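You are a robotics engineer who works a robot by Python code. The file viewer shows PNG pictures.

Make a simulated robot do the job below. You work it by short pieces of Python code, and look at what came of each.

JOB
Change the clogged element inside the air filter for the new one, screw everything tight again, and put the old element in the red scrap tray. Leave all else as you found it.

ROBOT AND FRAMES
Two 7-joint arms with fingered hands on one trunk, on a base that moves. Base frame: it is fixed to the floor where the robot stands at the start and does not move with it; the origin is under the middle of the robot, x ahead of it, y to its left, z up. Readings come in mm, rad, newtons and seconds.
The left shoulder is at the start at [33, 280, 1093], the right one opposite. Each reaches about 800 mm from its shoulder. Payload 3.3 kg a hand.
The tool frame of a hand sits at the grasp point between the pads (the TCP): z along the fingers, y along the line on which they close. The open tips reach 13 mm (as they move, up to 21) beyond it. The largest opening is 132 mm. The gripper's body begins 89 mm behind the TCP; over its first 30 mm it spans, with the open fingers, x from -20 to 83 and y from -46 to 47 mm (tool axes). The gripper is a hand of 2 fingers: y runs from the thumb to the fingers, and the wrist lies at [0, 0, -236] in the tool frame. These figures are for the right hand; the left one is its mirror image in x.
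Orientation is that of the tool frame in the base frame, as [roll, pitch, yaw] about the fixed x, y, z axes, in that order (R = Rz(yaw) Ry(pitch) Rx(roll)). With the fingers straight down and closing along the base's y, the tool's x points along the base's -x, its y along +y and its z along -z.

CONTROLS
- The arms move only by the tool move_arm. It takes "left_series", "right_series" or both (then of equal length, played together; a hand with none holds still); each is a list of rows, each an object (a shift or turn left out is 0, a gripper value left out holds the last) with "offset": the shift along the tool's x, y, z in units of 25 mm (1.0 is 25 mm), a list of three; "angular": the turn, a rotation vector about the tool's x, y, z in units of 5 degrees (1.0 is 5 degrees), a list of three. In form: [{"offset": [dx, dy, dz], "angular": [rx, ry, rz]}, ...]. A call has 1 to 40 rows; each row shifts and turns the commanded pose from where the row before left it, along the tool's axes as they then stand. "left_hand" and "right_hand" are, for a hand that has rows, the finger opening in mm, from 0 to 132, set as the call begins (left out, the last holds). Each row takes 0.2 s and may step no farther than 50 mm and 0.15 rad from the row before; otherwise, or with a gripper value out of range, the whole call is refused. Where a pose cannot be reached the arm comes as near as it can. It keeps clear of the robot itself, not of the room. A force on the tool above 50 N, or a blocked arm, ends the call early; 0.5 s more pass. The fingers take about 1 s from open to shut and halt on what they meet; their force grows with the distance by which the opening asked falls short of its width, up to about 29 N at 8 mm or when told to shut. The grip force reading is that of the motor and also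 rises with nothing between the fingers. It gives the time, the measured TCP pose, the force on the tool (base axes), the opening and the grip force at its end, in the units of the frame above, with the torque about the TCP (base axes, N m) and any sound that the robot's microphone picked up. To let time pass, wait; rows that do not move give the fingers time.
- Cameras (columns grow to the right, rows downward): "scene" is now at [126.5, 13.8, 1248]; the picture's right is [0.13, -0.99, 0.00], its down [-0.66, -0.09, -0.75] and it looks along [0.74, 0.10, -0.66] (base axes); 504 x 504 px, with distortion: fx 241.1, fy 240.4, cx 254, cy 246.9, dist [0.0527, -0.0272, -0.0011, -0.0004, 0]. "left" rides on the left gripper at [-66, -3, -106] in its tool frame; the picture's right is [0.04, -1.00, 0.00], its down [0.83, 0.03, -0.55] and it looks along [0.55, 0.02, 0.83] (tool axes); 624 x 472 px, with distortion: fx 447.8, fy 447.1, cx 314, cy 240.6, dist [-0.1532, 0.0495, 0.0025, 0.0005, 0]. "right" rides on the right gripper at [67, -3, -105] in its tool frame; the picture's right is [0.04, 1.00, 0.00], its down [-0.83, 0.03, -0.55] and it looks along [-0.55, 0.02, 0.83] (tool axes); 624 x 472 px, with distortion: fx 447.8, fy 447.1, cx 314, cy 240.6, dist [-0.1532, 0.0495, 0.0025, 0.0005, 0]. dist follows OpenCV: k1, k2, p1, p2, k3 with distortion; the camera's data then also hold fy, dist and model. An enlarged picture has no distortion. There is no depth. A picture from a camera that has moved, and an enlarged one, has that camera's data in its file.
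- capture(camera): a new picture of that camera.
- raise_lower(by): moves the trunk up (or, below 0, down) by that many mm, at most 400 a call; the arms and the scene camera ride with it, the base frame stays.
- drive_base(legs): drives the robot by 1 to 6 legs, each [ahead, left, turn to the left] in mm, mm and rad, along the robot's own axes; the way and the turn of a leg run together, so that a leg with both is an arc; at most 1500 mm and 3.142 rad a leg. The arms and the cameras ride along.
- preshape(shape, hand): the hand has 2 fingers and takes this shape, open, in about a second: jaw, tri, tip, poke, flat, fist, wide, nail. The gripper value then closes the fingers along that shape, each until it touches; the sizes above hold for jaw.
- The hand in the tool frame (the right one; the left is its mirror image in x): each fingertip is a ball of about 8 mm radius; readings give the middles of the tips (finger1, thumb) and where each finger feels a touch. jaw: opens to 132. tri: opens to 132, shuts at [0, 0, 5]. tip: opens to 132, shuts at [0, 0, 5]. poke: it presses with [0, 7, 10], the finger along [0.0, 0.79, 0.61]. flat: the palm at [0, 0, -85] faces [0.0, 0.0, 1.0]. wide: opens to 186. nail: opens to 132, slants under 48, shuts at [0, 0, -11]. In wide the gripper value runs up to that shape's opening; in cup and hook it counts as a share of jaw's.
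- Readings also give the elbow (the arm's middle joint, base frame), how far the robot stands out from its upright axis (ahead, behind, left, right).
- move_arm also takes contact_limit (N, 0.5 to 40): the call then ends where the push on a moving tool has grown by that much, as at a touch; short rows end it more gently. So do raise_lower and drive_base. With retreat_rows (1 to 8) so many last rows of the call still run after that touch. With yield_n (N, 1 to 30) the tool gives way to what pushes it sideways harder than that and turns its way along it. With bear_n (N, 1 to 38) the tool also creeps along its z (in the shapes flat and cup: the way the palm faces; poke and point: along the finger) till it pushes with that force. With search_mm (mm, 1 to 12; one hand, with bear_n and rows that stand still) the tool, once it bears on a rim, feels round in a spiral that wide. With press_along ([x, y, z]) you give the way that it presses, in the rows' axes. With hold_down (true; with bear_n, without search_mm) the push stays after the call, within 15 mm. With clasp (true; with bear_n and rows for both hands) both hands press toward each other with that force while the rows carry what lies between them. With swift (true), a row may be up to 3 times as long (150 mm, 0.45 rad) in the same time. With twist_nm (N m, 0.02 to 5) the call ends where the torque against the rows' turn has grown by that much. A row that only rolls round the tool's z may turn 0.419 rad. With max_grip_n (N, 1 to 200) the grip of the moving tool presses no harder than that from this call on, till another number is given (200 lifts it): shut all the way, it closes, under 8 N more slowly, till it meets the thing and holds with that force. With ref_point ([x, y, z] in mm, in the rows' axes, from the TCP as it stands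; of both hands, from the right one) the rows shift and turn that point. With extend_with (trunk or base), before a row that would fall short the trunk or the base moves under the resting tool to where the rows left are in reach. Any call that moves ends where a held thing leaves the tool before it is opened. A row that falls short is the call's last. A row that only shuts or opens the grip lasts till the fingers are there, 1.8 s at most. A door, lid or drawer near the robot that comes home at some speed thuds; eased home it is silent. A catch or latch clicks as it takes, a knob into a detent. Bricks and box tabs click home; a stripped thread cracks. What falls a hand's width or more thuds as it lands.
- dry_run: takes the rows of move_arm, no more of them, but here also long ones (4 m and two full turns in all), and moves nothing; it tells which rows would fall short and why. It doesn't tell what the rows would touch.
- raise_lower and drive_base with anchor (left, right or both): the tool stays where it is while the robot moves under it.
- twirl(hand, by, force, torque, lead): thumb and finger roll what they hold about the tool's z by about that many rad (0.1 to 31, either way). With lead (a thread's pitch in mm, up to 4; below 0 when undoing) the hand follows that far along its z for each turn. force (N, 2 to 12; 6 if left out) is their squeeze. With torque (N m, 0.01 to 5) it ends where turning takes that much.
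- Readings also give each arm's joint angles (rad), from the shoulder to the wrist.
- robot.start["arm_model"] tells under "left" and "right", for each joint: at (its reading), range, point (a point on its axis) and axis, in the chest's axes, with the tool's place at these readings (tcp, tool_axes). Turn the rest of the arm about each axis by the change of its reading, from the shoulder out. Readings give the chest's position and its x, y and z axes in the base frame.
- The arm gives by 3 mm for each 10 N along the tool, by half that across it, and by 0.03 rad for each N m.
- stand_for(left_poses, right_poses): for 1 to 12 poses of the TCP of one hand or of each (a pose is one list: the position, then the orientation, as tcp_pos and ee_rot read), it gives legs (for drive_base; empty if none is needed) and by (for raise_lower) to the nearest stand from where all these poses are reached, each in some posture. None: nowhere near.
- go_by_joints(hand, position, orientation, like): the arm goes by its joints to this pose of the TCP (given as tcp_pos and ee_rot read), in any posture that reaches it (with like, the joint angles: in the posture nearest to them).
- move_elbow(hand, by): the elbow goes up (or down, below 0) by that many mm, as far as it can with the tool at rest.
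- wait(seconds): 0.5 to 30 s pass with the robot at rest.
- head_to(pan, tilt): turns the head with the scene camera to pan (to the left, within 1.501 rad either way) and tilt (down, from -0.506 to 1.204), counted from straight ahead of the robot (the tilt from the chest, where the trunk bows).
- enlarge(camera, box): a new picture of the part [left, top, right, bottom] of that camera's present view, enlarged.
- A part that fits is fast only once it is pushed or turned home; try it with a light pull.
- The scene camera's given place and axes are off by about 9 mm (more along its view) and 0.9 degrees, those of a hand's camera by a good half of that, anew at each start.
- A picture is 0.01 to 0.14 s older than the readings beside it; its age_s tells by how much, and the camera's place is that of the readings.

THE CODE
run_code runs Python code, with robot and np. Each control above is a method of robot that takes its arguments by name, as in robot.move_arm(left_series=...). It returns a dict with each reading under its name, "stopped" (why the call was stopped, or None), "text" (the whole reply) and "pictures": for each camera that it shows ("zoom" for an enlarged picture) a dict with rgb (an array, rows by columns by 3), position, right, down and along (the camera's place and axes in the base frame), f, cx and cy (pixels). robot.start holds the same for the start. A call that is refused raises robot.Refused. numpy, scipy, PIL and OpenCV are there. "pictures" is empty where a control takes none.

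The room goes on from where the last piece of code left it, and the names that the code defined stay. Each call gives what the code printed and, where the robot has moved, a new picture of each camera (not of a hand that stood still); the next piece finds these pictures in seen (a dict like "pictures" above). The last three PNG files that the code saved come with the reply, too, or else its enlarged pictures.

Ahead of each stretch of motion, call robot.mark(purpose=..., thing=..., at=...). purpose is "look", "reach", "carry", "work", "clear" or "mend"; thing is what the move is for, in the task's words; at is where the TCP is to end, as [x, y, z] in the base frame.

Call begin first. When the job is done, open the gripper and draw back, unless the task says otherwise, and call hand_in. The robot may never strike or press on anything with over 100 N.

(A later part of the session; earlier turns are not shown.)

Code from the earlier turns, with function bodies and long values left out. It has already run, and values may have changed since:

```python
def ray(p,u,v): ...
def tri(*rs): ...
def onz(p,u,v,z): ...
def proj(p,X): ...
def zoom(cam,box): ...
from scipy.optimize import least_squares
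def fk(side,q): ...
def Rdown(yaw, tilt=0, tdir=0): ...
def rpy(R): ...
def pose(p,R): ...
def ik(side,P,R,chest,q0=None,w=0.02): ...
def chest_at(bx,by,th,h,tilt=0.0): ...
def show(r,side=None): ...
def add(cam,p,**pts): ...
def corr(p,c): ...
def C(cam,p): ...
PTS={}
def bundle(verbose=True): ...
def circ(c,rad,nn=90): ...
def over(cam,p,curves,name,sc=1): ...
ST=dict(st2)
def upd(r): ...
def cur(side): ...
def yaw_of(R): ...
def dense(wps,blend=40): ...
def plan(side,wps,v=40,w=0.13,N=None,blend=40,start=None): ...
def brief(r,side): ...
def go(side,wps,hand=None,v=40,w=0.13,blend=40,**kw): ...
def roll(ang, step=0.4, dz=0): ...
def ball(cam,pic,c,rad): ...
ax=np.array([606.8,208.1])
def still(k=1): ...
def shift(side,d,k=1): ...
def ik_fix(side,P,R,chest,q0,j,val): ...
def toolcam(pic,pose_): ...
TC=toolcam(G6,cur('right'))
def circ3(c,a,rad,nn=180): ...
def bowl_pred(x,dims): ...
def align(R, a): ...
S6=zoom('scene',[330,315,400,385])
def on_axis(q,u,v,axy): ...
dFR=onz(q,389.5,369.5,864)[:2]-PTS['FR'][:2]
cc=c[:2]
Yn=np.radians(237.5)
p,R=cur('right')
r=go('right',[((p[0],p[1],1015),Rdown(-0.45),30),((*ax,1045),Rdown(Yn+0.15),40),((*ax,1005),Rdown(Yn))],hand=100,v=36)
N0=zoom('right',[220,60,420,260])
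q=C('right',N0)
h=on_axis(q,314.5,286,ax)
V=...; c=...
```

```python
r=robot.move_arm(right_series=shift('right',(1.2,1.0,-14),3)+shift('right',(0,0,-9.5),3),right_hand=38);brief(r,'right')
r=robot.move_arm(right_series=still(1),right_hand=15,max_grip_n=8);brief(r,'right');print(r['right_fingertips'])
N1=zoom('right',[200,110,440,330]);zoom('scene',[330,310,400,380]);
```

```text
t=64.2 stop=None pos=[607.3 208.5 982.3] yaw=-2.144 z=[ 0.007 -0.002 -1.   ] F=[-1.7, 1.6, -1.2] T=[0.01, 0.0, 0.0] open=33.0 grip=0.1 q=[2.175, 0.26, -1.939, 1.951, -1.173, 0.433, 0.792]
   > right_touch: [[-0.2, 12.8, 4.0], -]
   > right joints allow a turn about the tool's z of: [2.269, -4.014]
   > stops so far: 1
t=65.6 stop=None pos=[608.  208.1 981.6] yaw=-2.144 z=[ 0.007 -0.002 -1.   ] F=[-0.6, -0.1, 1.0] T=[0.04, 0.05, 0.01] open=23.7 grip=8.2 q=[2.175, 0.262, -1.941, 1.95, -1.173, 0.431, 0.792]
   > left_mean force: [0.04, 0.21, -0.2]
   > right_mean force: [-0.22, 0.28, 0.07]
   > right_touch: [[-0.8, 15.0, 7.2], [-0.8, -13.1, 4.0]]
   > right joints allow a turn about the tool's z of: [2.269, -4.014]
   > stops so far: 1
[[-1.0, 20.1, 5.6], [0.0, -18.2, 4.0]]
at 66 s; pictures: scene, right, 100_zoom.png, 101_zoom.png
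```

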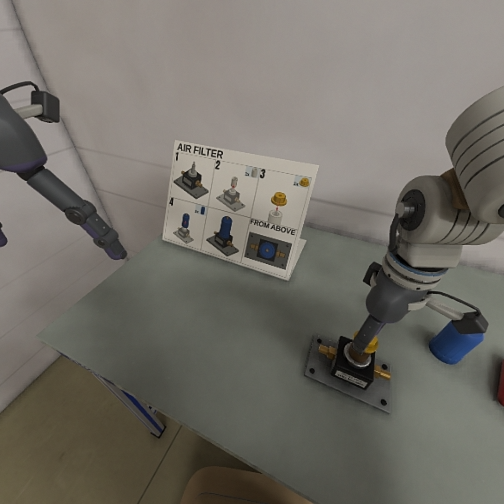

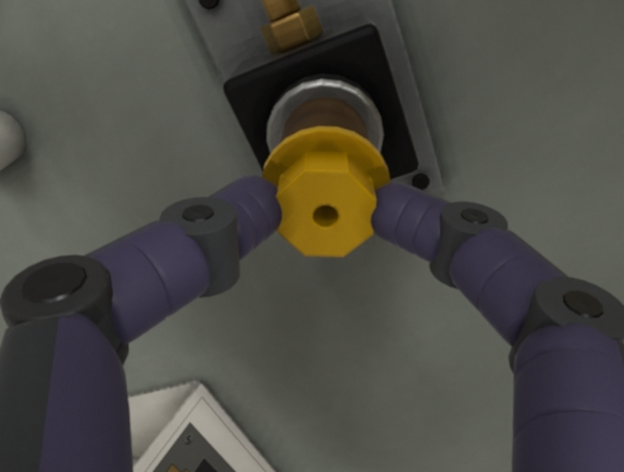

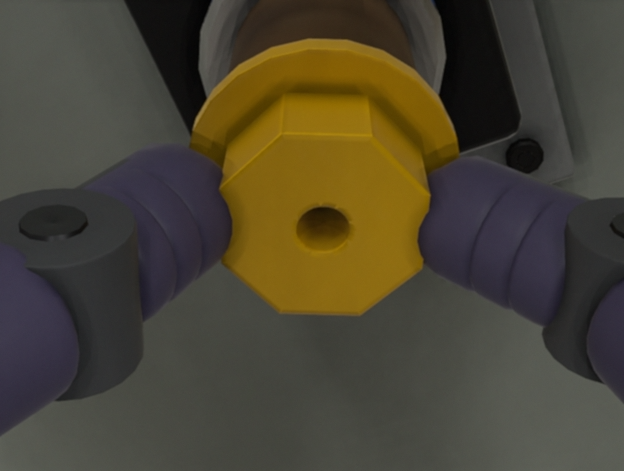

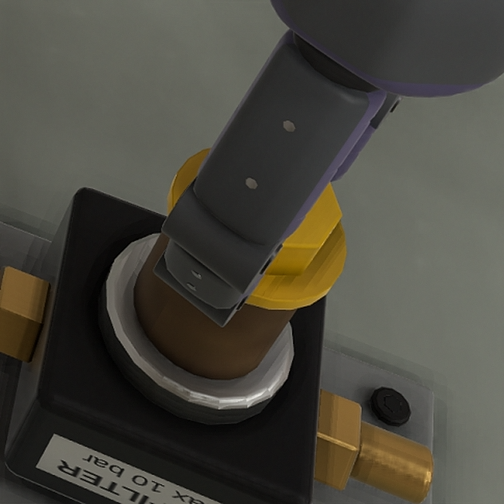

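```python
robot.mark(purpose='work',thing='nut on the old element',at=[607.5,208.3,983]);Pn0=cur('right')
r=robot.move_arm(right_series=still(1),right_hand=10,max_grip_n=20);brief(r,'right')
r=robot.move_arm(right_series=roll(-np.pi/4,step=0.15,dz=-0.15),twist_nm=1.0);brief(r,'right');print(r['right_fingertips'])
N2=zoom('right',[200,110,440,330]);
```

```text
t=66.2 stop=None pos=[608.2 207.9 981.3] yaw=-2.144 z=[ 0.007 -0.002 -1.   ] F=[-1.3, 1.0, -0.5] T=[0.06, 0.07, 0.02] open=23.1 grip=20.3 q=[2.173, 0.262, -1.941, 1.95, -1.173, 0.431, 0.791]
   > left_mean force: [0.23, -0.04, 0.13]
   > right_mean force: [-0.97, 0.6, -0.07]
   > right_touch: [[-0.1, 14.8, 5.5], [-0.1, -11.4, 3.4]]
   > right joints allow a turn about the tool's z of: [2.269, -4.014]
   > stops so far: 1
t=68.0 stop=None pos=[608.6 208.1 981. ] yaw=-1.354 z=[-0.002 -0.002 -1.   ] F=[-1.2, 0.6, 0.4] T=[0.0, 0.05, -0.02] open=22.6 grip=20.1 q=[2.227, 0.241, -2.016, 1.946, -1.087, 0.468, 0.01]
   > right_touch: [[-0.3, 13.7, 4.6], [0.7, -11.7, 4.0]]
   > right joints allow a turn about the tool's z of: [2.967, -3.142]
   > stops so far: 1
[[-0.2, 18.9, 5.1], [-0.6, -17.0, 3.5]]
at 68 s; pictures: scene, right, 105_zoom.png
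```

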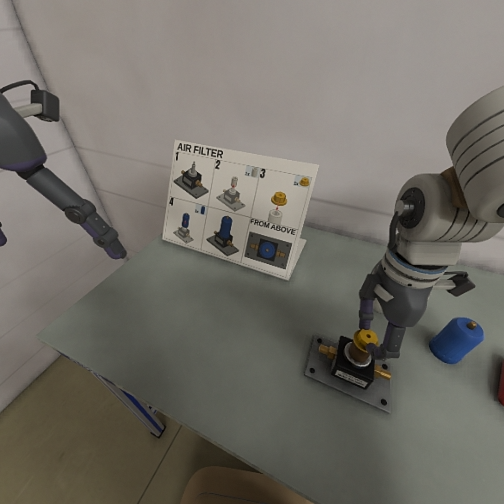

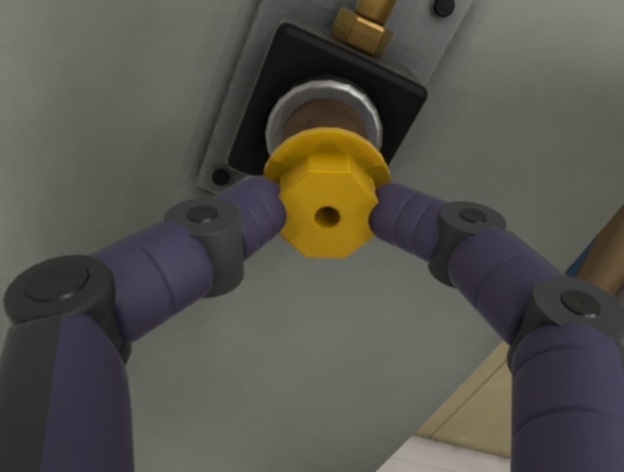

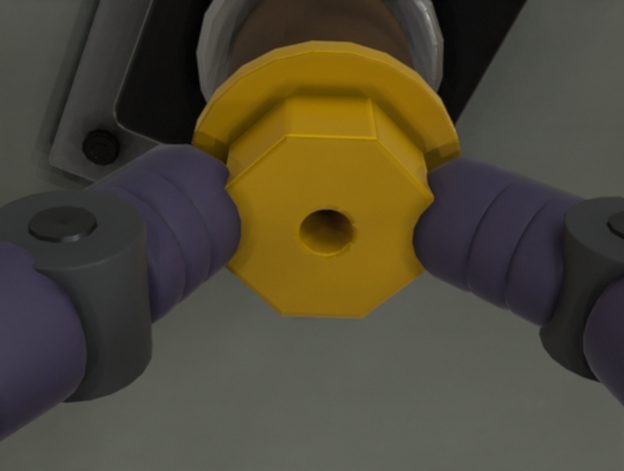

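```python
r=robot.twirl(hand='right',by=-31,force=7,lead=-1.0);brief(r,'right');print(r['right_fingertips'])
N3=zoom('right',[200,110,440,330]);zoom('scene',[330,310,400,380]);
```

```text
t=141.8 stop=None pos=[606.1 208.5 985. ] yaw=1.432 z=[ 0.008 -0.008 -1.   ] F=[-0.6, 0.2, 0.3] T=[-0.01, 0.01, 0.02] open=32.8 grip=0.1 q=[2.129, 0.272, -1.859, 1.944, -1.262, 0.417, -2.794]
   > left_mean force: [0.01, -0.15, -0.09]
   > right_mean force: [-0.14, -0.33, -0.52]
   > stops so far: 1
   > fingers rolled: -18.5
   > strokes: 7
[[-0.2, 24.3, 5.4], [0.0, -25.2, 5.2]]
at 142 s; pictures: scene, right, 108_zoom.png, 109_zoom.png
```

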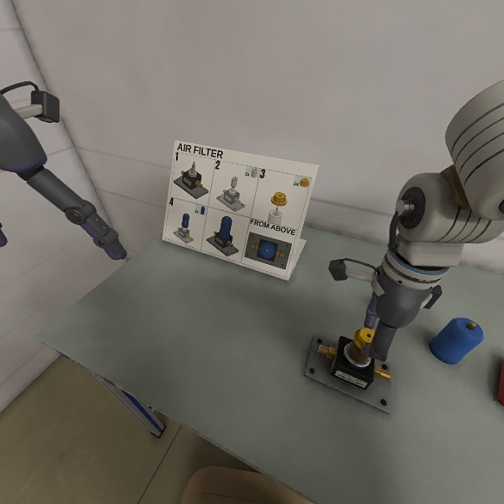

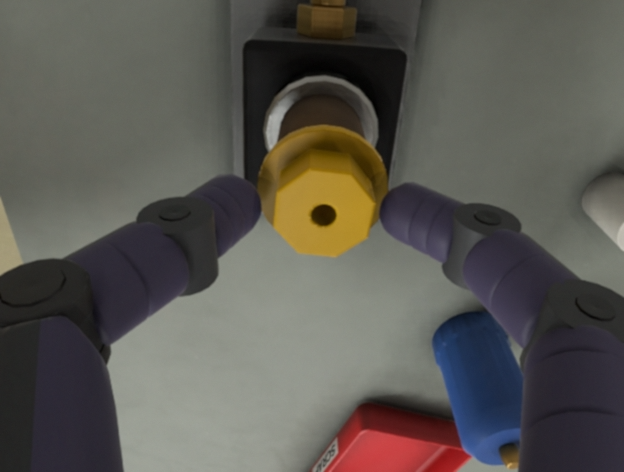

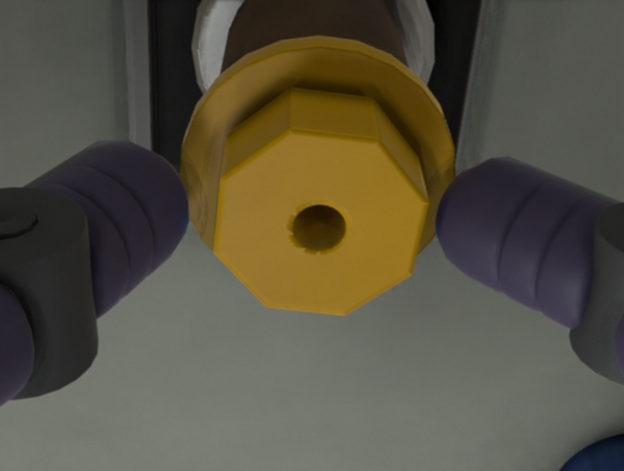

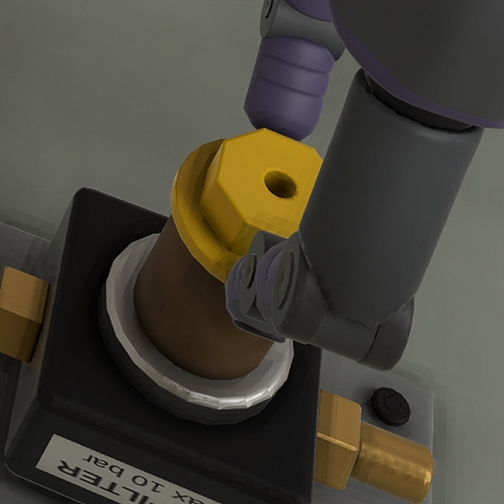

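```python
print(r['text'][-400:])
def octa(pic,uvs,rad=13.85):
    q=C('right',pic)
    def f(x):
        a=x[3]+np.arange(8)*-np.pi/4
        P=np.c_[x[0]+rad*np.cos(a),x[1]+rad*np.sin(a),np.full(8,x[2])]
        uv=proj(q,P);return np.concatenate([uv[i]-np.array(u) for i,u in enumerate(uvs) if u is not None])
    V0=onz(q,*uvs[0],985)-np.r_[ax,985]
    s=least_squares(f,[*ax,985,np.arctan2(V0[1],V0[0])]);return s.x,np.abs(s.fun).max()
x,e=octa(N3,[(290,129),(380,138),(428,200),(413,274),(346,316),(266,308),(213,251),(223,178)]);print(x,e,np.degrees(x[3]),cur('right')[0])
x0,e=octa(N1,[(284,134),(372,135),(431,191),None,(361,316),(281,314),None,(221,187)]);print(x0,e,np.degrees(x0[3]),Pn0[0])
```

```text
-1.262, 0.417, -2.794]
right_elbow: [560.1, 11.1, 1335.4]
trunk travel left (down, up): [-475.0, 286.0]
robot x, y, heading: [246.9, 309.7, 0.116]
stands out: [408.0, 303.0, 487.0, 390.0]
chest position: [255.5, 308.6, 1193.0]
chest axes: [[0.9928, 0.1165, -0.0292], [-0.1166, 0.9932, -0.0006], [0.0289, 0.004, 0.9996]]
head pan, tilt: [0.133, 0.719]
stops so far: 1
fingers rolled: -18.5
strokes: 7
[606.28753332 209.87652929 986.183086     1.73892584] 2.2385563835384232 99.63311143912222 [606.1 208.5 985. ]
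[607.36857815 207.92655166 983.17545393  -1.72915606] 2.4734184600963545 -99.07334415868908 [608.  208.1 981.6]
at 142 s; pictures: none, as the robot has not moved
```

```python
nturn=[0.785,18.5]
def nutstroke(back,dz=0.0):
    r=robot.move_arm(right_series=still(1)+roll(back,step=0.41,dz=dz),right_hand=42);brief(r,'right')
    r=robot.move_arm(right_series=still(1),right_hand=12,max_grip_n=14);brief(r,'right');z0=cur('right')[0][2]
    r=robot.move_arm(right_series=roll(-7*np.pi/4,step=0.38,dz=-0.9),bear_n=2,press_along=[0,0,-1]);brief(r,'right')
    nturn.append(5.498);print('rise',cur('right')[0][2]-z0)
    return r
r=nutstroke(5.584,0.5)
N4=zoom('right',[200,110,440,330]);
```

```text
t=145.7 stop=None pos=[606.2 208.6 984.6] yaw=2.126 z=[ 0.01  -0.009 -1.   ] F=[-0.4, 0.4, 0.1] T=[0.03, -0.02, 0.04] open=42.4 grip=0.1 q=[2.152, 0.264, -1.892, 1.95, -1.225, 0.424, 2.806]
   > right joints allow a turn about the tool's z of: [0.175, -5.934]
   > stops so far: 1
t=147.0 stop=None pos=[606.8 208.8 985.3] yaw=2.127 z=[ 0.012 -0.007 -1.   ] F=[0.9, -0.8, -0.8] T=[0.03, -0.04, -0.04] open=23.5 grip=14.4 q=[2.152, 0.262, -1.892, 1.95, -1.225, 0.421, 2.805]
   > left_mean force: [-0.3, 0.22, -0.08]
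   > right_mean force: [0.23, -0.3, -0.07]
   > right_touch: [[1.7, 15.5, 9.2], [0.0, -13.2, 4.0]]
   > right joints allow a turn about the tool's z of: [0.175, -5.934]
   > stops so far: 1
t=150.7 stop=None pos=[606.  209.  986.6] yaw=1.346 z=[ 0.012 -0.007 -1.   ] F=[1.4, 0.0, -2.6] T=[-0.04, 0.01, -0.02] open=21.7 grip=13.9 q=[2.403, 0.148, -2.244, 1.991, -0.794, 0.522, -2.595]
   > right_touch: [[-0.2, 13.1, 5.6], [0.1, -12.6, 4.1]]
   > right joints allow a turn about the tool's z of: [5.76, -0.524]
   > stops so far: 1
rise 1.3000000000000682
at 151 s; pictures: scene, right, 114_zoom.png
```

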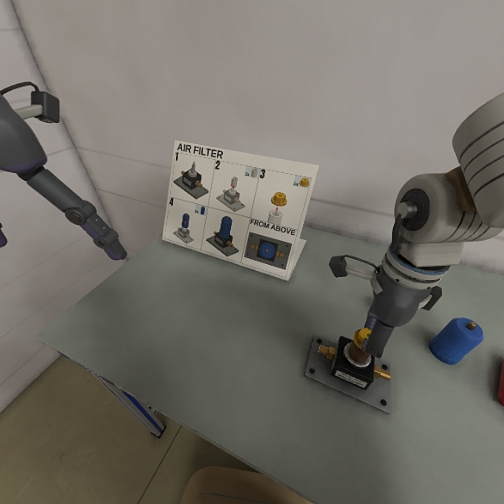

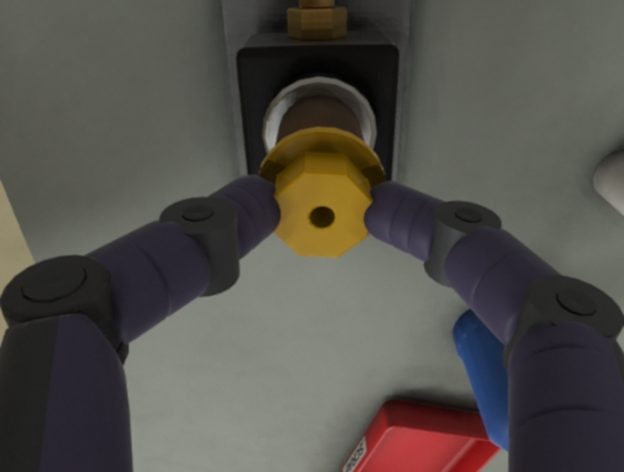

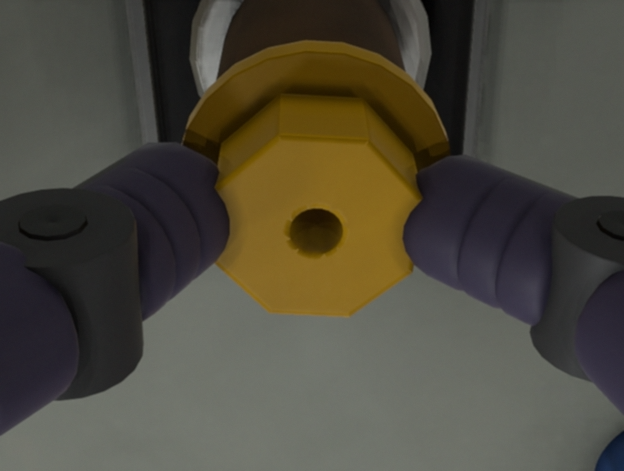

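```python
def nutstroke(back,dz=0.0):
    r=robot.move_arm(right_series=still(1)+roll(back,step=0.41,dz=dz),right_hand=42);upd(r)
    r=robot.move_arm(right_series=still(1),right_hand=12,max_grip_n=14);upd(r);z0=cur('right')[0][2];print('grip',cur('right')[0],r['right_opening'],r.get('right_touch'))
    r=robot.move_arm(right_series=roll(-7*np.pi/4,step=0.38,dz=-0.9)+still(2),bear_n=3,press_along=[0,0,-1]);brief(r,'right')
    nturn.append(5.498);rise=cur('right')[0][2]-z0;print('rise',rise)
    return r,rise
for k in range(2):
    r,rise=nutstroke(7*np.pi/4,0.6)
    mf=r.get('right_mean force',r['right_force'])
    if r['stopped'] or rise>3.2 or mf[2]>-1.5: break
N4=zoom('right',[200,110,440,330]);zoom('scene',[330,310,400,380]);
```

```text
grip [607.2 208.9 987.7] 22.0 [[0.8, 14.0, 4.9], [-0.2, -13.2, 3.8]]
t=160.1 stop=None pos=[607.6 208.6 987.6] yaw=1.349 z=[ 0.008 -0.009 -1.   ] F=[-1.3, -0.8, -1.4] T=[0.01, 0.0, -0.05] open=21.3 grip=14.5 q=[2.391, 0.162, -2.211, 1.981, -0.84, 0.532, -2.613]
   > left_mean force: [0.26, -0.04, -0.11]
   > right_mean force: [-1.79, -0.67, -3.02]
   > right_touch: [[-0.6, 12.8, 4.6], [0.6, -12.7, 4.0]]
   > right joints allow a turn about the tool's z of: [5.76, -0.349]
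   > stops so far: 1
rise -0.10000000000002274
grip [606.4 209.3 989.9] 23.3 [[0.1, 13.0, 5.5], [-0.5, -12.8, 3.6]]
t=169.3 stop=None pos=[ 605.7  209.8 1002.2] yaw=1.352 z=[ 0.01  -0.006 -1.   ] F=[0.3, 0.7, 0.0] T=[-0.02, 0.01, -0.02] open=22.1 grip=14.2 q=[2.433, 0.164, -2.213, 1.981, -0.829, 0.571, -2.611]
   > left_mean force: [0.58, -0.41, 0.49]
   > right_mean force: [-0.07, -0.63, -0.55]
   > right_touch: [[-0.5, 12.8, 4.3], [-0.7, -12.1, 4.5]]
   > right joints allow a turn about the tool's z of: [5.76, -0.349]
   > stops so far: 1
rise 12.300000000000068
at 169 s; pictures: scene, right, 122_zoom.png, 123_zoom.png
```

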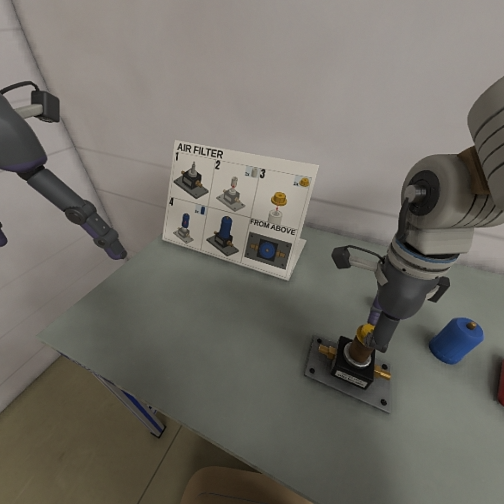

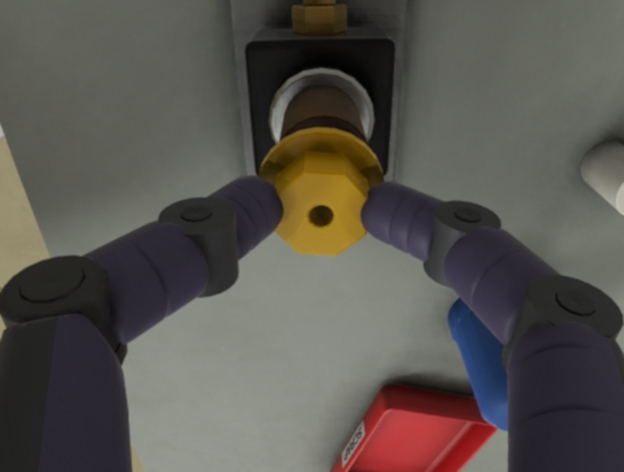

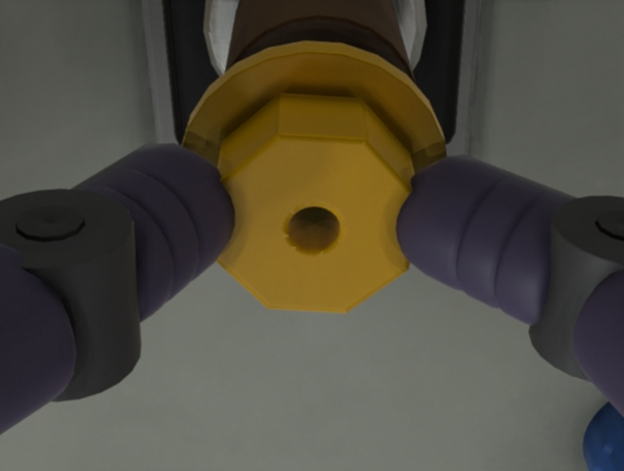

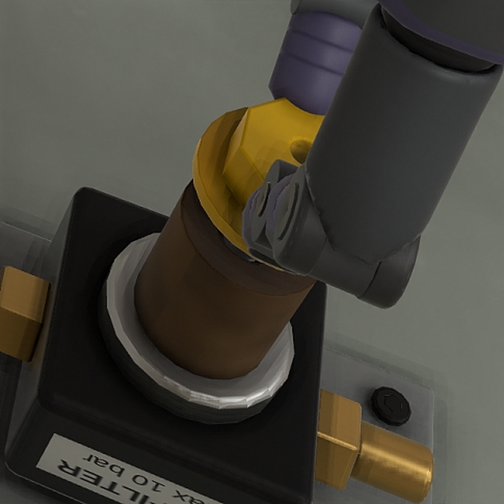

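```python
NUT=np.array([590,65.]);Ynut=0.75;Nheld=N4;Pnheld=cur('right')
p,R=cur('right')
wps=[((p[0],p[1],1022),R,10),((594,100,1015),Rdown(0.95),45),((*NUT,940),Rdown(Ynut),40),((*NUT,876),Rdown(Ynut))]
rows=plan('right',wps,v=30)
print(len(rows),robot.dry_run(right_series=rows)['text'])
robot.mark(purpose='carry',thing='nut',at=[590,65,866])
r=robot.move_arm(right_series=rows);brief(r,'right')
r=robot.move_arm(right_series=shift('right',(0,0,-16),8),contact_limit=2.5);brief(r,'right')
N5=zoom('right',[200,110,440,330]);S7=zoom('scene',[330,315,400,385]);
```

```text
11 every row is in reach
right fingertips at the last pose, as now bent (base frame): [[601.0, 51.0, 872.0], [576.0, 79.0, 873.0]]
t=172.6 stop=None pos=[588.7  64.1 877.4] yaw=0.742 z=[-0.002  0.    -1.   ] F=[-0.6, 0.2, -0.2] T=[-0.03, 0.02, -0.02] open=21.8 grip=13.8 q=[2.012, 0.707, -2.199, 2.229, -1.107, 0.042, -2.334]
   > right_touch: [[0.3, 13.7, 4.4], [-0.5, -12.7, 4.0]]
   > right joints allow a turn about the tool's z of: [5.236, -0.698]
   > stops so far: 1
t=174.3 stop=stopped in row 6 (right hand): the force on the tool changed by as much as was asked; the commanded pose now lies on the row's line, as far along as the tool got pos=[591.   63.4 870.5] yaw=0.742 z=[-0.002  0.    -1.   ] F=[-0.1, -0.4, 2.2] T=[-0.03, 0.0, -0.01] open=22.2 grip=13.8 q=[1.986, 0.698, -2.204, 2.213, -1.096, 0.021, -2.34]
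   > right_touch: [[0.3, 13.1, 4.5], [-0.2, -14.2, 3.9]]
   > right joints allow a turn about the tool's z of: [5.236, -0.698]
   > stops so far: 1
   > stopped in row 6 (right hand): the force on the tool changed by as much as was asked; the commanded pose now lies on the row's line, as far along as the tool got
at 174 s; pictures: scene, right, 128_zoom.png, 129_zoom.png
```

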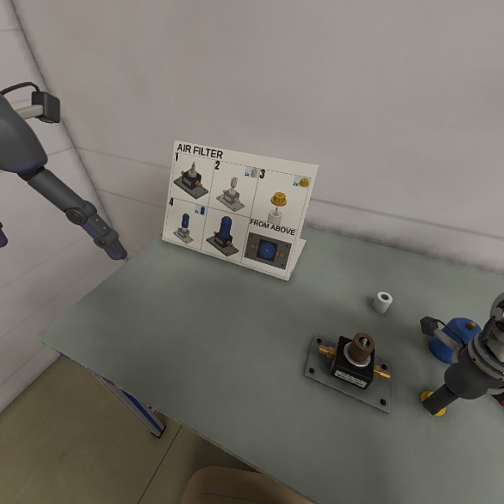

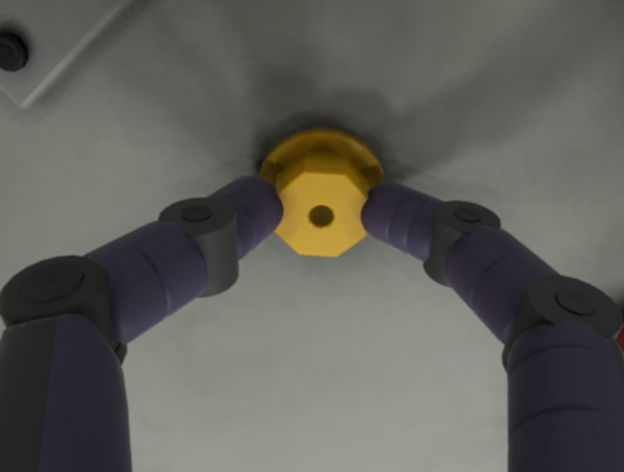

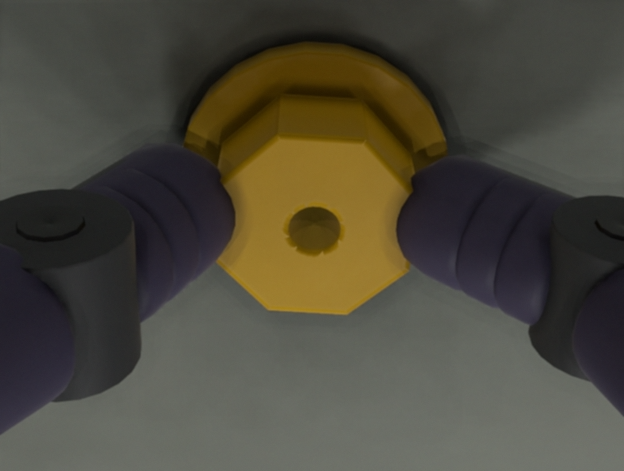

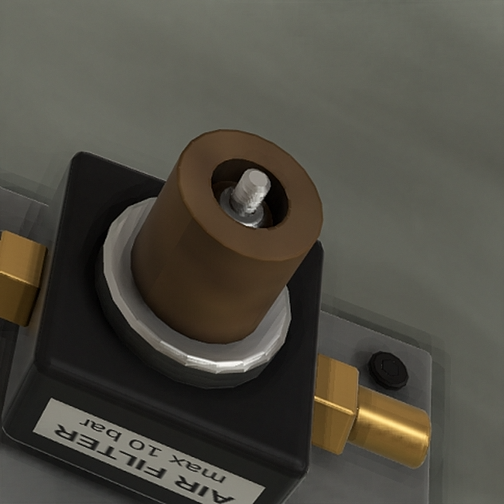

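```python
Pnut=cur('right');print(robot.dry_run(right_series=still(1))['text'],ST['right_fingertips'])
q=C('scene',S7);print('stud top',on_axis(q,256,179,ax),'elem top',on_axis(q,250,193,ax),'post top',on_axis(q,243,205,ax))
robot.mark(purpose='clear',thing='nut',at=[590,64,930])
r=robot.move_arm(right_series=still(1),right_hand=56);brief(r,'right')
N6=zoom('right',[200,110,440,330])
robot.mark(purpose='reach',thing='old element',at=[607,208,960])
p,R=cur('right');ax=np.array([607.2,208.3])
r=go('right',[((p[0],p[1],950),R,35),((600,150,1015),Rdown(0.75),40),((*ax,1012),Rdown(0.75),22),((*ax,960),Rdown(0.75))],v=30)
E0=zoom('right',[200,110,440,330])
```

```text
every row is in reach
right fingertips at the last pose, as now bent (base frame): [[601.0, 51.0, 865.0], [577.0, 78.0, 866.0]] [[-0.2, 17.7, 4.9], [-0.2, -18.0, 4.2]]
stud top [607.2 209.  972.7] elem top [607.1 208.6 966.9] post top [607.  208.6 961.5]
t=175.4 stop=None pos=[590.9  63.3 870.1] yaw=0.742 z=[-0.002  0.    -1.   ] F=[-0.5, -0.2, -0.2] T=[0.0, -0.01, 0.0] open=55.7 grip=0.0 q=[1.984, 0.7, -2.204, 2.213, -1.096, 0.019, -2.342]
   > left_mean force: [-0.09, -0.04, 0.08]
   > right_mean force: [-0.1, 0.17, 0.81]
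   > right joints allow a turn about the tool's z of: [5.236, -0.698]
   > stops so far: 1
t=179.0 stop=None pos=[606.5 210.3 960.7] yaw=0.751 z=[ 0.001  0.    -1.   ] F=[-0.7, -0.9, -0.4] T=[0.0, -0.02, 0.03] open=55.8 grip=0.0 q=[2.119, 0.253, -1.958, 1.962, -1.15, 0.372, -2.086]
   > right joints allow a turn about the tool's z of: [5.061, -0.873]
   > stops so far: 1
at 179 s; pictures: scene, right, 133_zoom.png, 135_zoom.png
```

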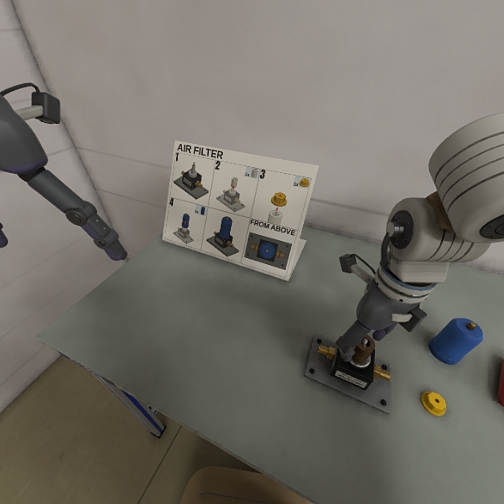

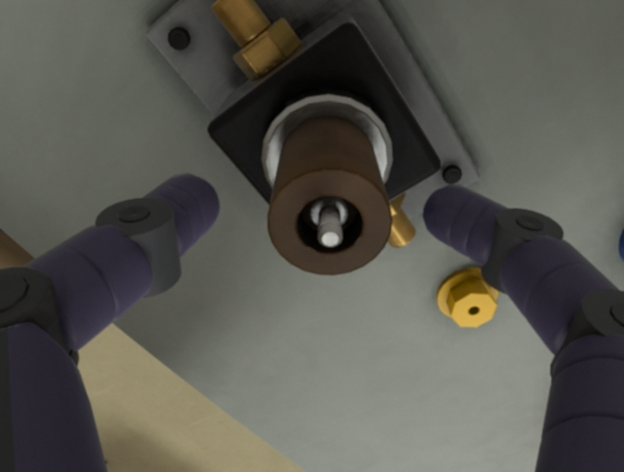

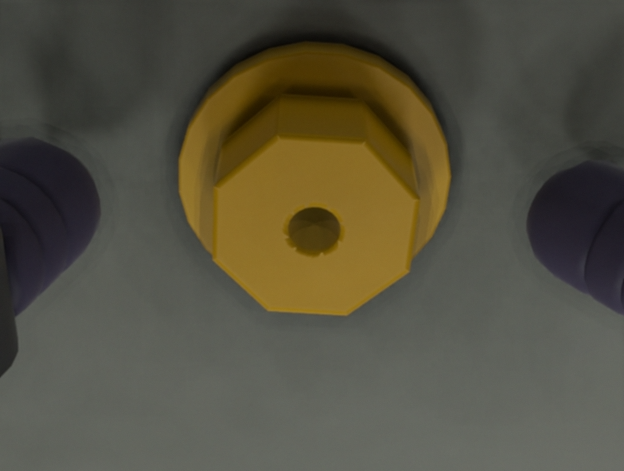

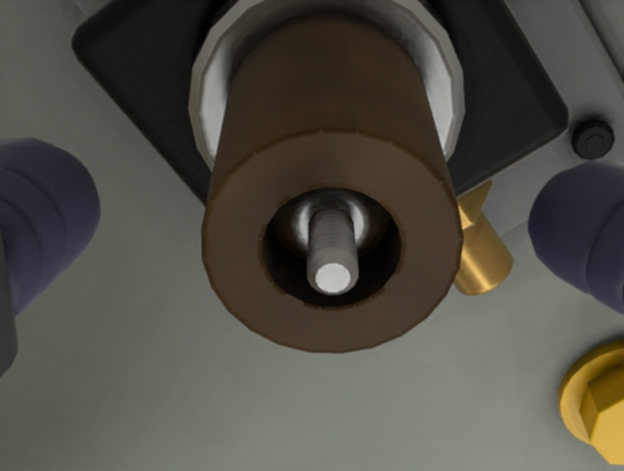

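```python
import re
def cmd(side='right'):
    # commanded pose: position from the dry run's fingertips (vernier over the rounding), orientation as read
    p,R=cur(side);tm=np.mean(ST[side+'_fingertips'],0);est=[]
    for d in (0.0,0.25,0.5,0.75):
        dv=np.array([d,d,d]);t=robot.dry_run(**{side+'_series':[{'offset':(R.T@dv/25).tolist(),'angular':[0,0,0]}]})['text']
        tp=np.array(eval(t.split('(base frame):')[1].split('\n')[0]));est.append(tp.mean(0)-dv-R@tm)
    return np.mean(est,0),R
print(cmd()[0],cur('right')[0])
q=C('right',E0);print(on_axis(q,332,277,ax),on_axis(q,331.5,243,ax))
p,R=cur('right')
r=robot.move_arm(right_series=shift('right',R[:,1]*1.8)+still(1),right_hand=15,max_grip_n=10);brief(r,'right');print(cmd()[0])
E1=zoom('right',[200,110,440,330]);Pel=cur('right');Pelc=cmd()
TR=np.array([631,-142.])
pc=Pelc[0]
wps=[((pc[0],pc[1],1035),R,14),((600,20,1035),Rdown(0.2),60),((*TR,1000),Rdown(-0.35),60),((*TR,905),Rdown(-0.35))]
rows=plan('right',wps,v=34,start=Pelc)
print(len(rows),robot.dry_run(right_series=rows)['text'])
```

```text
[604.47051539 209.16717798 959.42479325] [606.5 210.3 960.7]
[604.7 210.6 972.2] [604.7 210.5 964.3]
t=179.9 stop=None pos=[606.1 209.3 960.8] yaw=0.750 z=[ 0.001  0.    -1.   ] F=[1.0, -0.9, 0.2] T=[0.0, -0.01, -0.04] open=28.1 grip=10.1 q=[2.119, 0.258, -1.96, 1.962, -1.15, 0.37, -2.091]
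   > right_touch: [[-1.0, 15.2, 5.1], [0.9, -15.4, 3.5]]
   > right joints allow a turn about the tool's z of: [5.061, -0.873]
   > stops so far: 1
[605.7293096  208.47664604 958.62516416]
17 every row is in reach
right fingertips at the last pose, as now bent (base frame): [[624.0, -162.0, 901.0], [639.0, -121.0, 902.0]]
at 180 s; pictures: scene, right, 146_zoom.png
```

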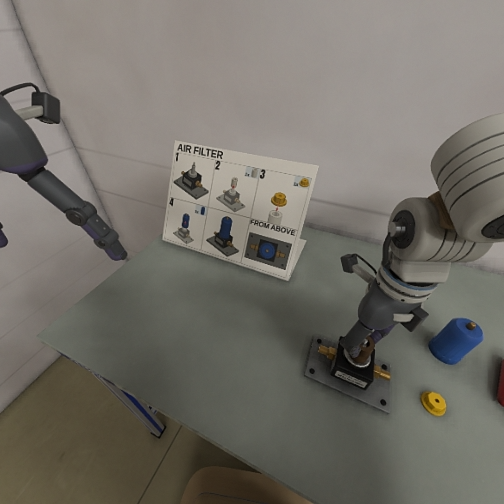

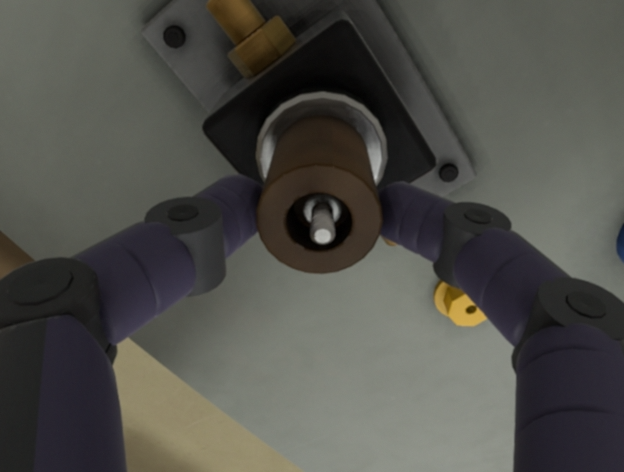

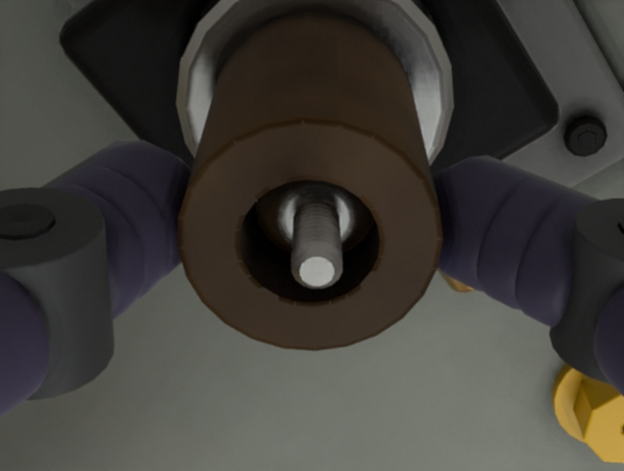

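```python
robot.mark(purpose='carry',thing='old element',at=[631,-142,892])
r=robot.move_arm(right_series=rows);brief(r,'right')
E2=zoom('right',[200,110,440,330]);S8=zoom('scene',[330,315,400,385])
if not r['stopped']:
    r=robot.move_arm(right_series=shift('right',(0,0,-20),8),contact_limit=2.5);brief(r,'right')
```

```text
t=183.8 stop=None pos=[ 631.7 -144.2  906. ] yaw=-0.349 z=[ 0.001  0.001 -1.   ] F=[-0.5, 0.1, -0.3] T=[-0.02, -0.03, -0.02] open=26.9 grip=10.2 q=[2.307, 1.182, -2.457, 1.798, -1.304, 0.194, -2.149]
   > right_touch: [[-1.7, 14.7, 5.3], [1.1, -15.5, 3.7]]
   > right joints allow a turn about the tool's z of: [5.061, -0.873]
   > stops so far: 1
t=185.8 stop=stopped in row 8 (right hand): the force on the tool changed by as much as was asked; the commanded pose now lies on the row's line, as far along as the tool got pos=[ 631.6 -143.2  891.2] yaw=-0.347 z=[ 0.001  0.002 -1.   ] F=[0.1, -0.1, 0.8] T=[0.05, 0.01, -0.01] open=27.0 grip=10.2 q=[2.211, 1.206, -2.374, 1.789, -1.307, 0.154, -2.157]
   > right_touch: [[-1.0, 14.7, 5.5], [0.6, -14.8, 4.4]]
   > right joints allow a turn about the tool's z of: [5.061, -0.873]
   > stops so far: 1
   > stopped in row 8 (right hand): the force on the tool changed by as much as was asked; the commanded pose now lies on the row's line, as far along as the tool got
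at 186 s; pictures: scene, right, 154_zoom.png, 155_zoom.png
```

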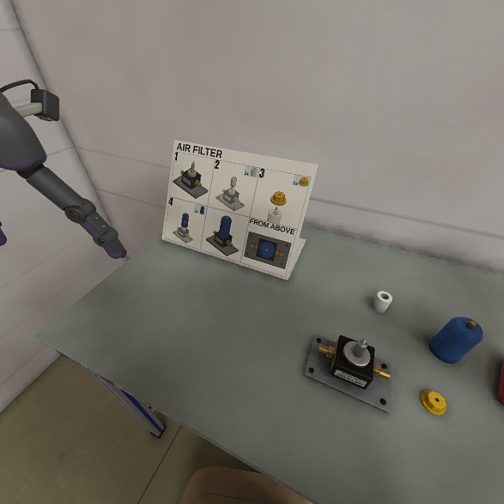

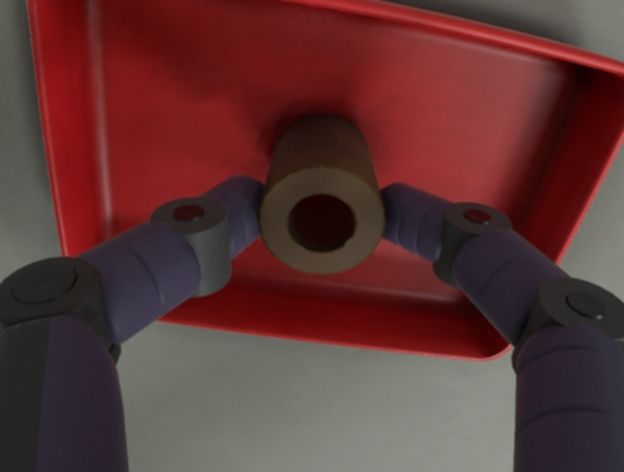

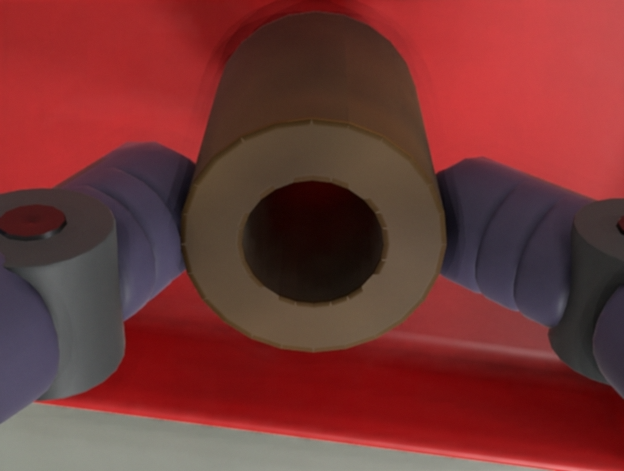

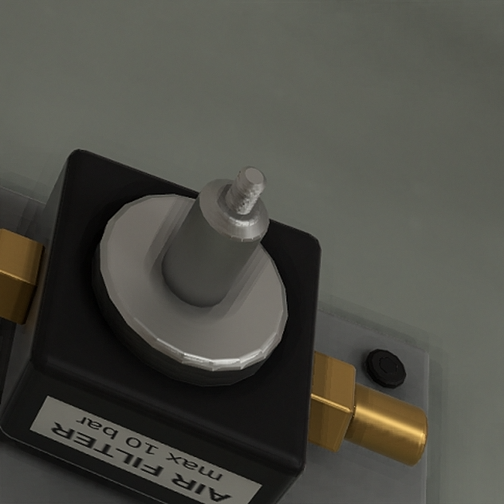

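```python
robot.mark(purpose='clear',thing='old element',at=[631,-142,960])
r=robot.move_arm(right_series=still(1),right_hand=54);brief(r,'right')
EL=np.array([779.5,130.4])
st=cmd();p,R=st
wps=[((p[0],p[1],990),R,45),((705,0,1012),Rdown(0.0),60),((*EL,985),Rdown(0.3),50),((*EL,888),Rdown(0.3))]
rows=plan('right',wps,v=36,start=st)
t=robot.dry_run(right_series=rows)['text'];print(len(rows),t)
if t.startswith('every row'):
    robot.mark(purpose='reach',thing='new element',at=[779.5,130.4,888])
    r=robot.move_arm(right_series=rows);brief(r,'right')
    E3=zoom('right',[200,110,440,330])
```

```text
t=187.8 stop=None pos=[ 630.3 -142.7  891.9] yaw=-0.349 z=[ 0.001  0.002 -1.   ] F=[0.8, -0.1, -0.6] T=[-0.01, 0.03, -0.01] open=53.7 grip=0.1 q=[2.21, 1.204, -2.372, 1.794, -1.307, 0.152, -2.15]
   > left_mean force: [-0.06, -0.08, -0.03]
   > right_mean force: [-0.02, 0.34, 0.33]
   > right joints allow a turn about the tool's z of: [5.061, -0.873]
   > stops so far: 1
16 every row is in reach
right fingertips at the last pose, as now bent (base frame): [[790.0, 97.0, 882.0], [769.0, 165.0, 882.0]]
t=192.1 stop=None pos=[780.8 130.  886.3] yaw=0.304 z=[-0.002 -0.002 -1.   ] F=[0.4, 0.9, -0.2] T=[0.01, 0.01, -0.02] open=53.8 grip=0.1 q=[1.862, 0.166, -2.307, 1.044, -1.077, 0.559, -2.407]
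   > right joints allow a turn about the tool's z of: [5.76, -0.698]
   > stops so far: 1
at 192 s; pictures: scene, right, 165_zoom.png
```

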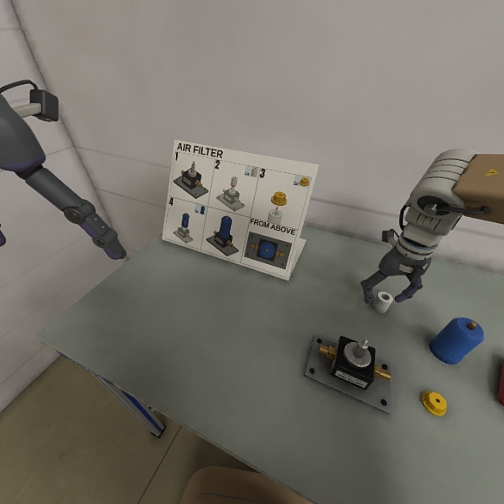

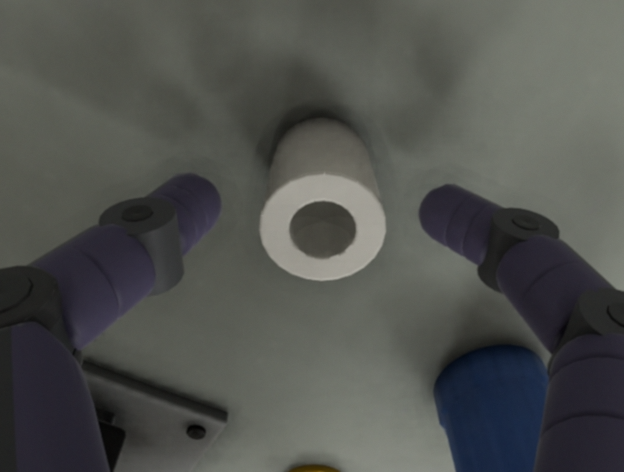

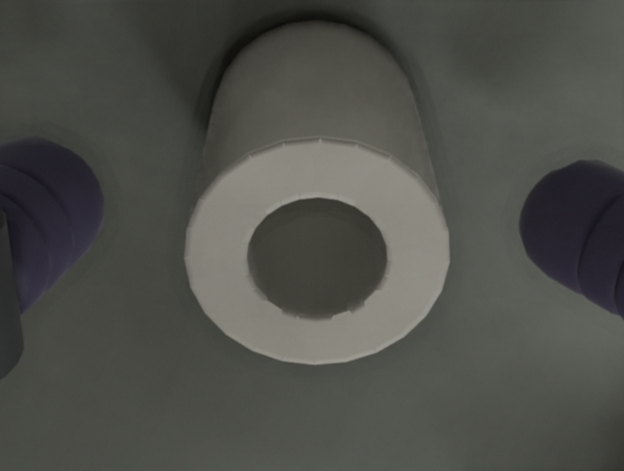

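```python
def tcam(pic):
    t=dict(TC);t.update(f=pic['f'],cx=pic['cx'],cy=pic['cy']);return t
def el_pred(x,tc,rad=15.6,H=40.5):
    c=x[:3];a=np.array([x[3],x[4],1.]);a/=np.linalg.norm(a)
    top=proj(tc,circ3(c,a,rad));bot=proj(tc,circ3(c+a*H,a,rad));i=bot[:,1].argmin()
    return np.r_[top[:,0].min(),top[:,0].max(),top[:,1].min(),top[:,1].max(),bot[i,1],(bot[:,0].min()+bot[:,0].max())/2]
def elfit(pic,m,free=True):
    tc=tcam(pic);m=np.array(m,float)
    s=least_squares(lambda y:np.r_[el_pred(y,tc)-m,y[3:]*(10 if free else 1000)],[0,0,-8,0,0]);return s.x.round(3),s.fun.round(1)
print('old open',elfit(E0,[201,462,130,353,12,326],False))
print('old held',elfit(E1,[178,441,122,350,12,313]))
print('old carried',elfit(E2,[183,446,120,352,12,315]))
print('new',elfit(E3,[185,450,139,364,19,315],False))
```

```text
old open (array([ 1.315e+00,  1.386e+00, -7.723e+00,  1.000e-03, -0.000e+00]), array([-0.9,  0.7, -2.3,  0.2,  2.7,  0.3,  0.8, -0.1]))
old held (array([ 1.841e+00, -1.260e+00, -7.766e+00, -5.000e-03,  1.300e-02]), array([-0.1,  0.1,  0.1, -0.1,  0.1, -0. , -0.1,  0.1]))
old carried (array([ 2.263e+00, -6.800e-01, -8.391e+00, -1.300e-02,  7.000e-03]), array([-1. ,  1. ,  0.6, -1.1,  0.5,  0. , -0.1,  0.1]))
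new (array([ 9.530e-01, -2.790e-01, -9.644e+00,  1.000e-03, -0.000e+00]), array([-0.7,  0.3, -1.6,  0.3,  1.8,  0.5,  0.6, -0.2]))
at 192 s; pictures: none, as the robot has not moved
```

```python
r=robot.move_arm(right_series=still(1),right_hand=15,max_grip_n=10);brief(r,'right')
o,d=ray(tcam(E1),316,270);stud_t=o+d*(-13.7-o[2])/d[2];print('stud in tool',stud_t)
STUD=Pelc[0]+Pelc[1]@stud_t;print('stud',STUD, 'by reading',Pel[0]+Pel[1]@stud_t)
st=cmd();p,R=st;Rf=Rdown(0.75)
tgt=STUD[:2]-(Rf@np.array([1.0,-0.6,0]))[:2]
wps=[((p[0],p[1],960),R,45),((660,185,1030),Rdown(0.6),40),((*tgt,1030),Rf,15),((*tgt,1006),Rf)]
rows=plan('right',wps,v=32,start=st)
robot.mark(purpose='carry',thing='new element',at=[float(tgt[0]),float(tgt[1]),957])
r=robot.move_arm(right_series=rows);brief(r,'right');print(cmd()[0],tgt)
E4=zoom('right',[200,110,440,330]);E4b=zoom('right',[200,0,440,180]);S9=zoom('scene',[330,305,410,385])
```

```text
t=193.2 stop=None pos=[780.6 130.3 886. ] yaw=0.304 z=[-0.002 -0.002 -1.   ] F=[0.2, -0.2, 0.2] T=[0.0, 0.0, 0.02] open=27.1 grip=10.1 q=[1.862, 0.166, -2.307, 1.044, -1.077, 0.559, -2.407]
   > left_mean force: [0.13, -0.13, -0.22]
   > right_mean force: [-0.39, -0.03, -0.1]
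   > right_touch: [[-0.8, 15.3, 5.0], [0.6, -15.1, 3.2]]
   > right joints allow a turn about the tool's z of: [5.76, -0.698]
   > stops so far: 1
stud in tool [  2.06271494  -0.47809655 -13.7       ]
stud [606.89712693 210.22909224 972.32693427] by reading [607.26781733 211.0524462  974.50177011]
t=196.5 stop=None pos=[ 607.5  208.9 1006.8] yaw=0.744 z=[-0.003  0.001 -1.   ] F=[-0.1, -0.4, 0.0] T=[0.03, -0.01, -0.02] open=25.4 grip=9.9 q=[2.236, 0.264, -1.922, 1.92, -1.192, 0.518, -2.122]
   > right_touch: [[-1.6, 14.7, 5.3], [0.9, -14.1, 4.4]]
   > right joints allow a turn about the tool's z of: [5.061, -0.873]
   > stops so far: 1
[ 606.76296619  209.84041386 1005.67618778] [606.57442132 209.10844016]
at 197 s; pictures: scene, right, 177_zoom.png, 178_zoom.png, 179_zoom.png
```

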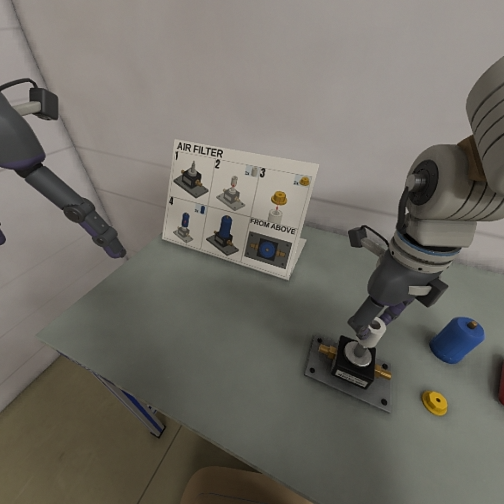

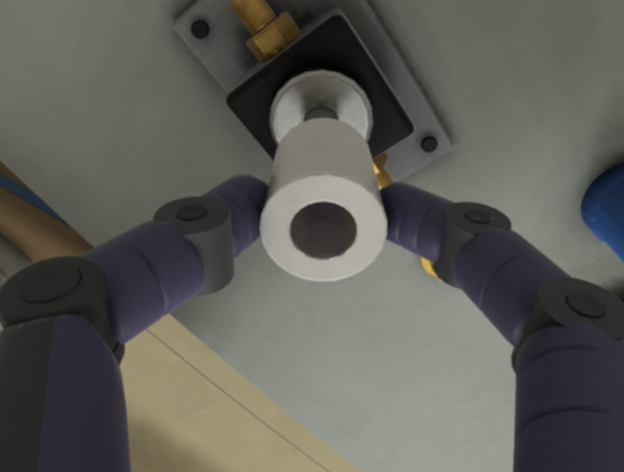

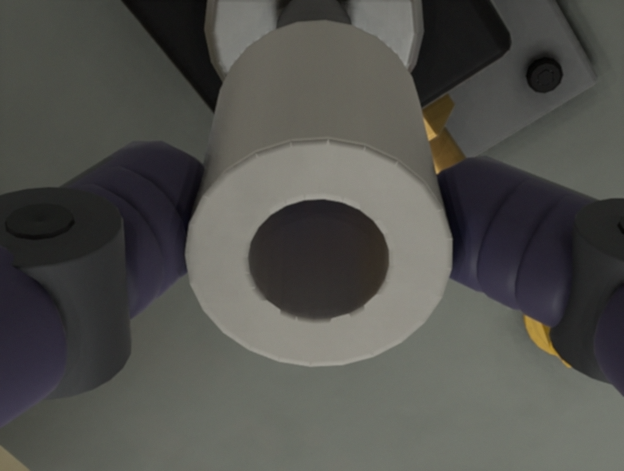

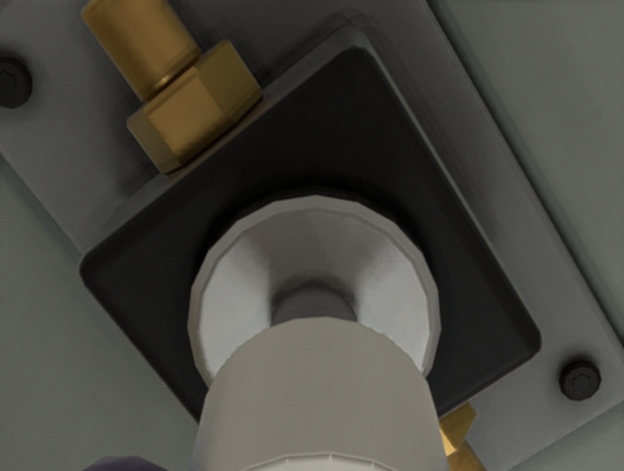

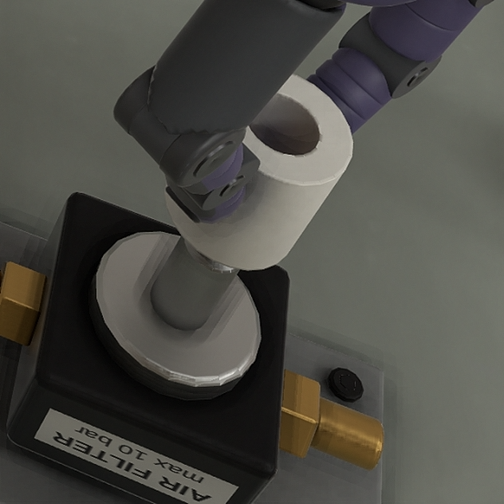

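```python
print(elfit(E4,[186,452,140,366,20,316]))
def neckfit(pic,m,rad=None,z=None):
    tc=tcam(pic)
    def f(y):
        c=proj(tc,circ3(np.array([y[0],y[1],y[2] if z is None else z]),np.array([0,0,1.]),rad if rad else y[2]))
        return np.r_[c[:,0].min(),c[:,0].max(),c[:,1].min()]-m
    s=least_squares(f,[0,0,70 if z is None else 21]);return s.x.round(2)
print(neckfit(E4b,[188,440,195],z=79.5),neckfit(E4b,[188,440,195],z=81))
print('post',neckfit(E4b,[272,357,284],z=79.5))
```

```text
(array([ 8.470e-01, -7.100e-02, -9.951e+00,  9.000e-03, -4.000e-03]), array([-0.2,  0.2,  0.1, -0.2,  0.1, -0. ,  0.1, -0. ]))
[-0.39 -0.32 21.61] [-0.88 -0.29 21.79]
post [-0.31 -0.2   7.3 ]
at 197 s; pictures: none, as the robot has not moved
```

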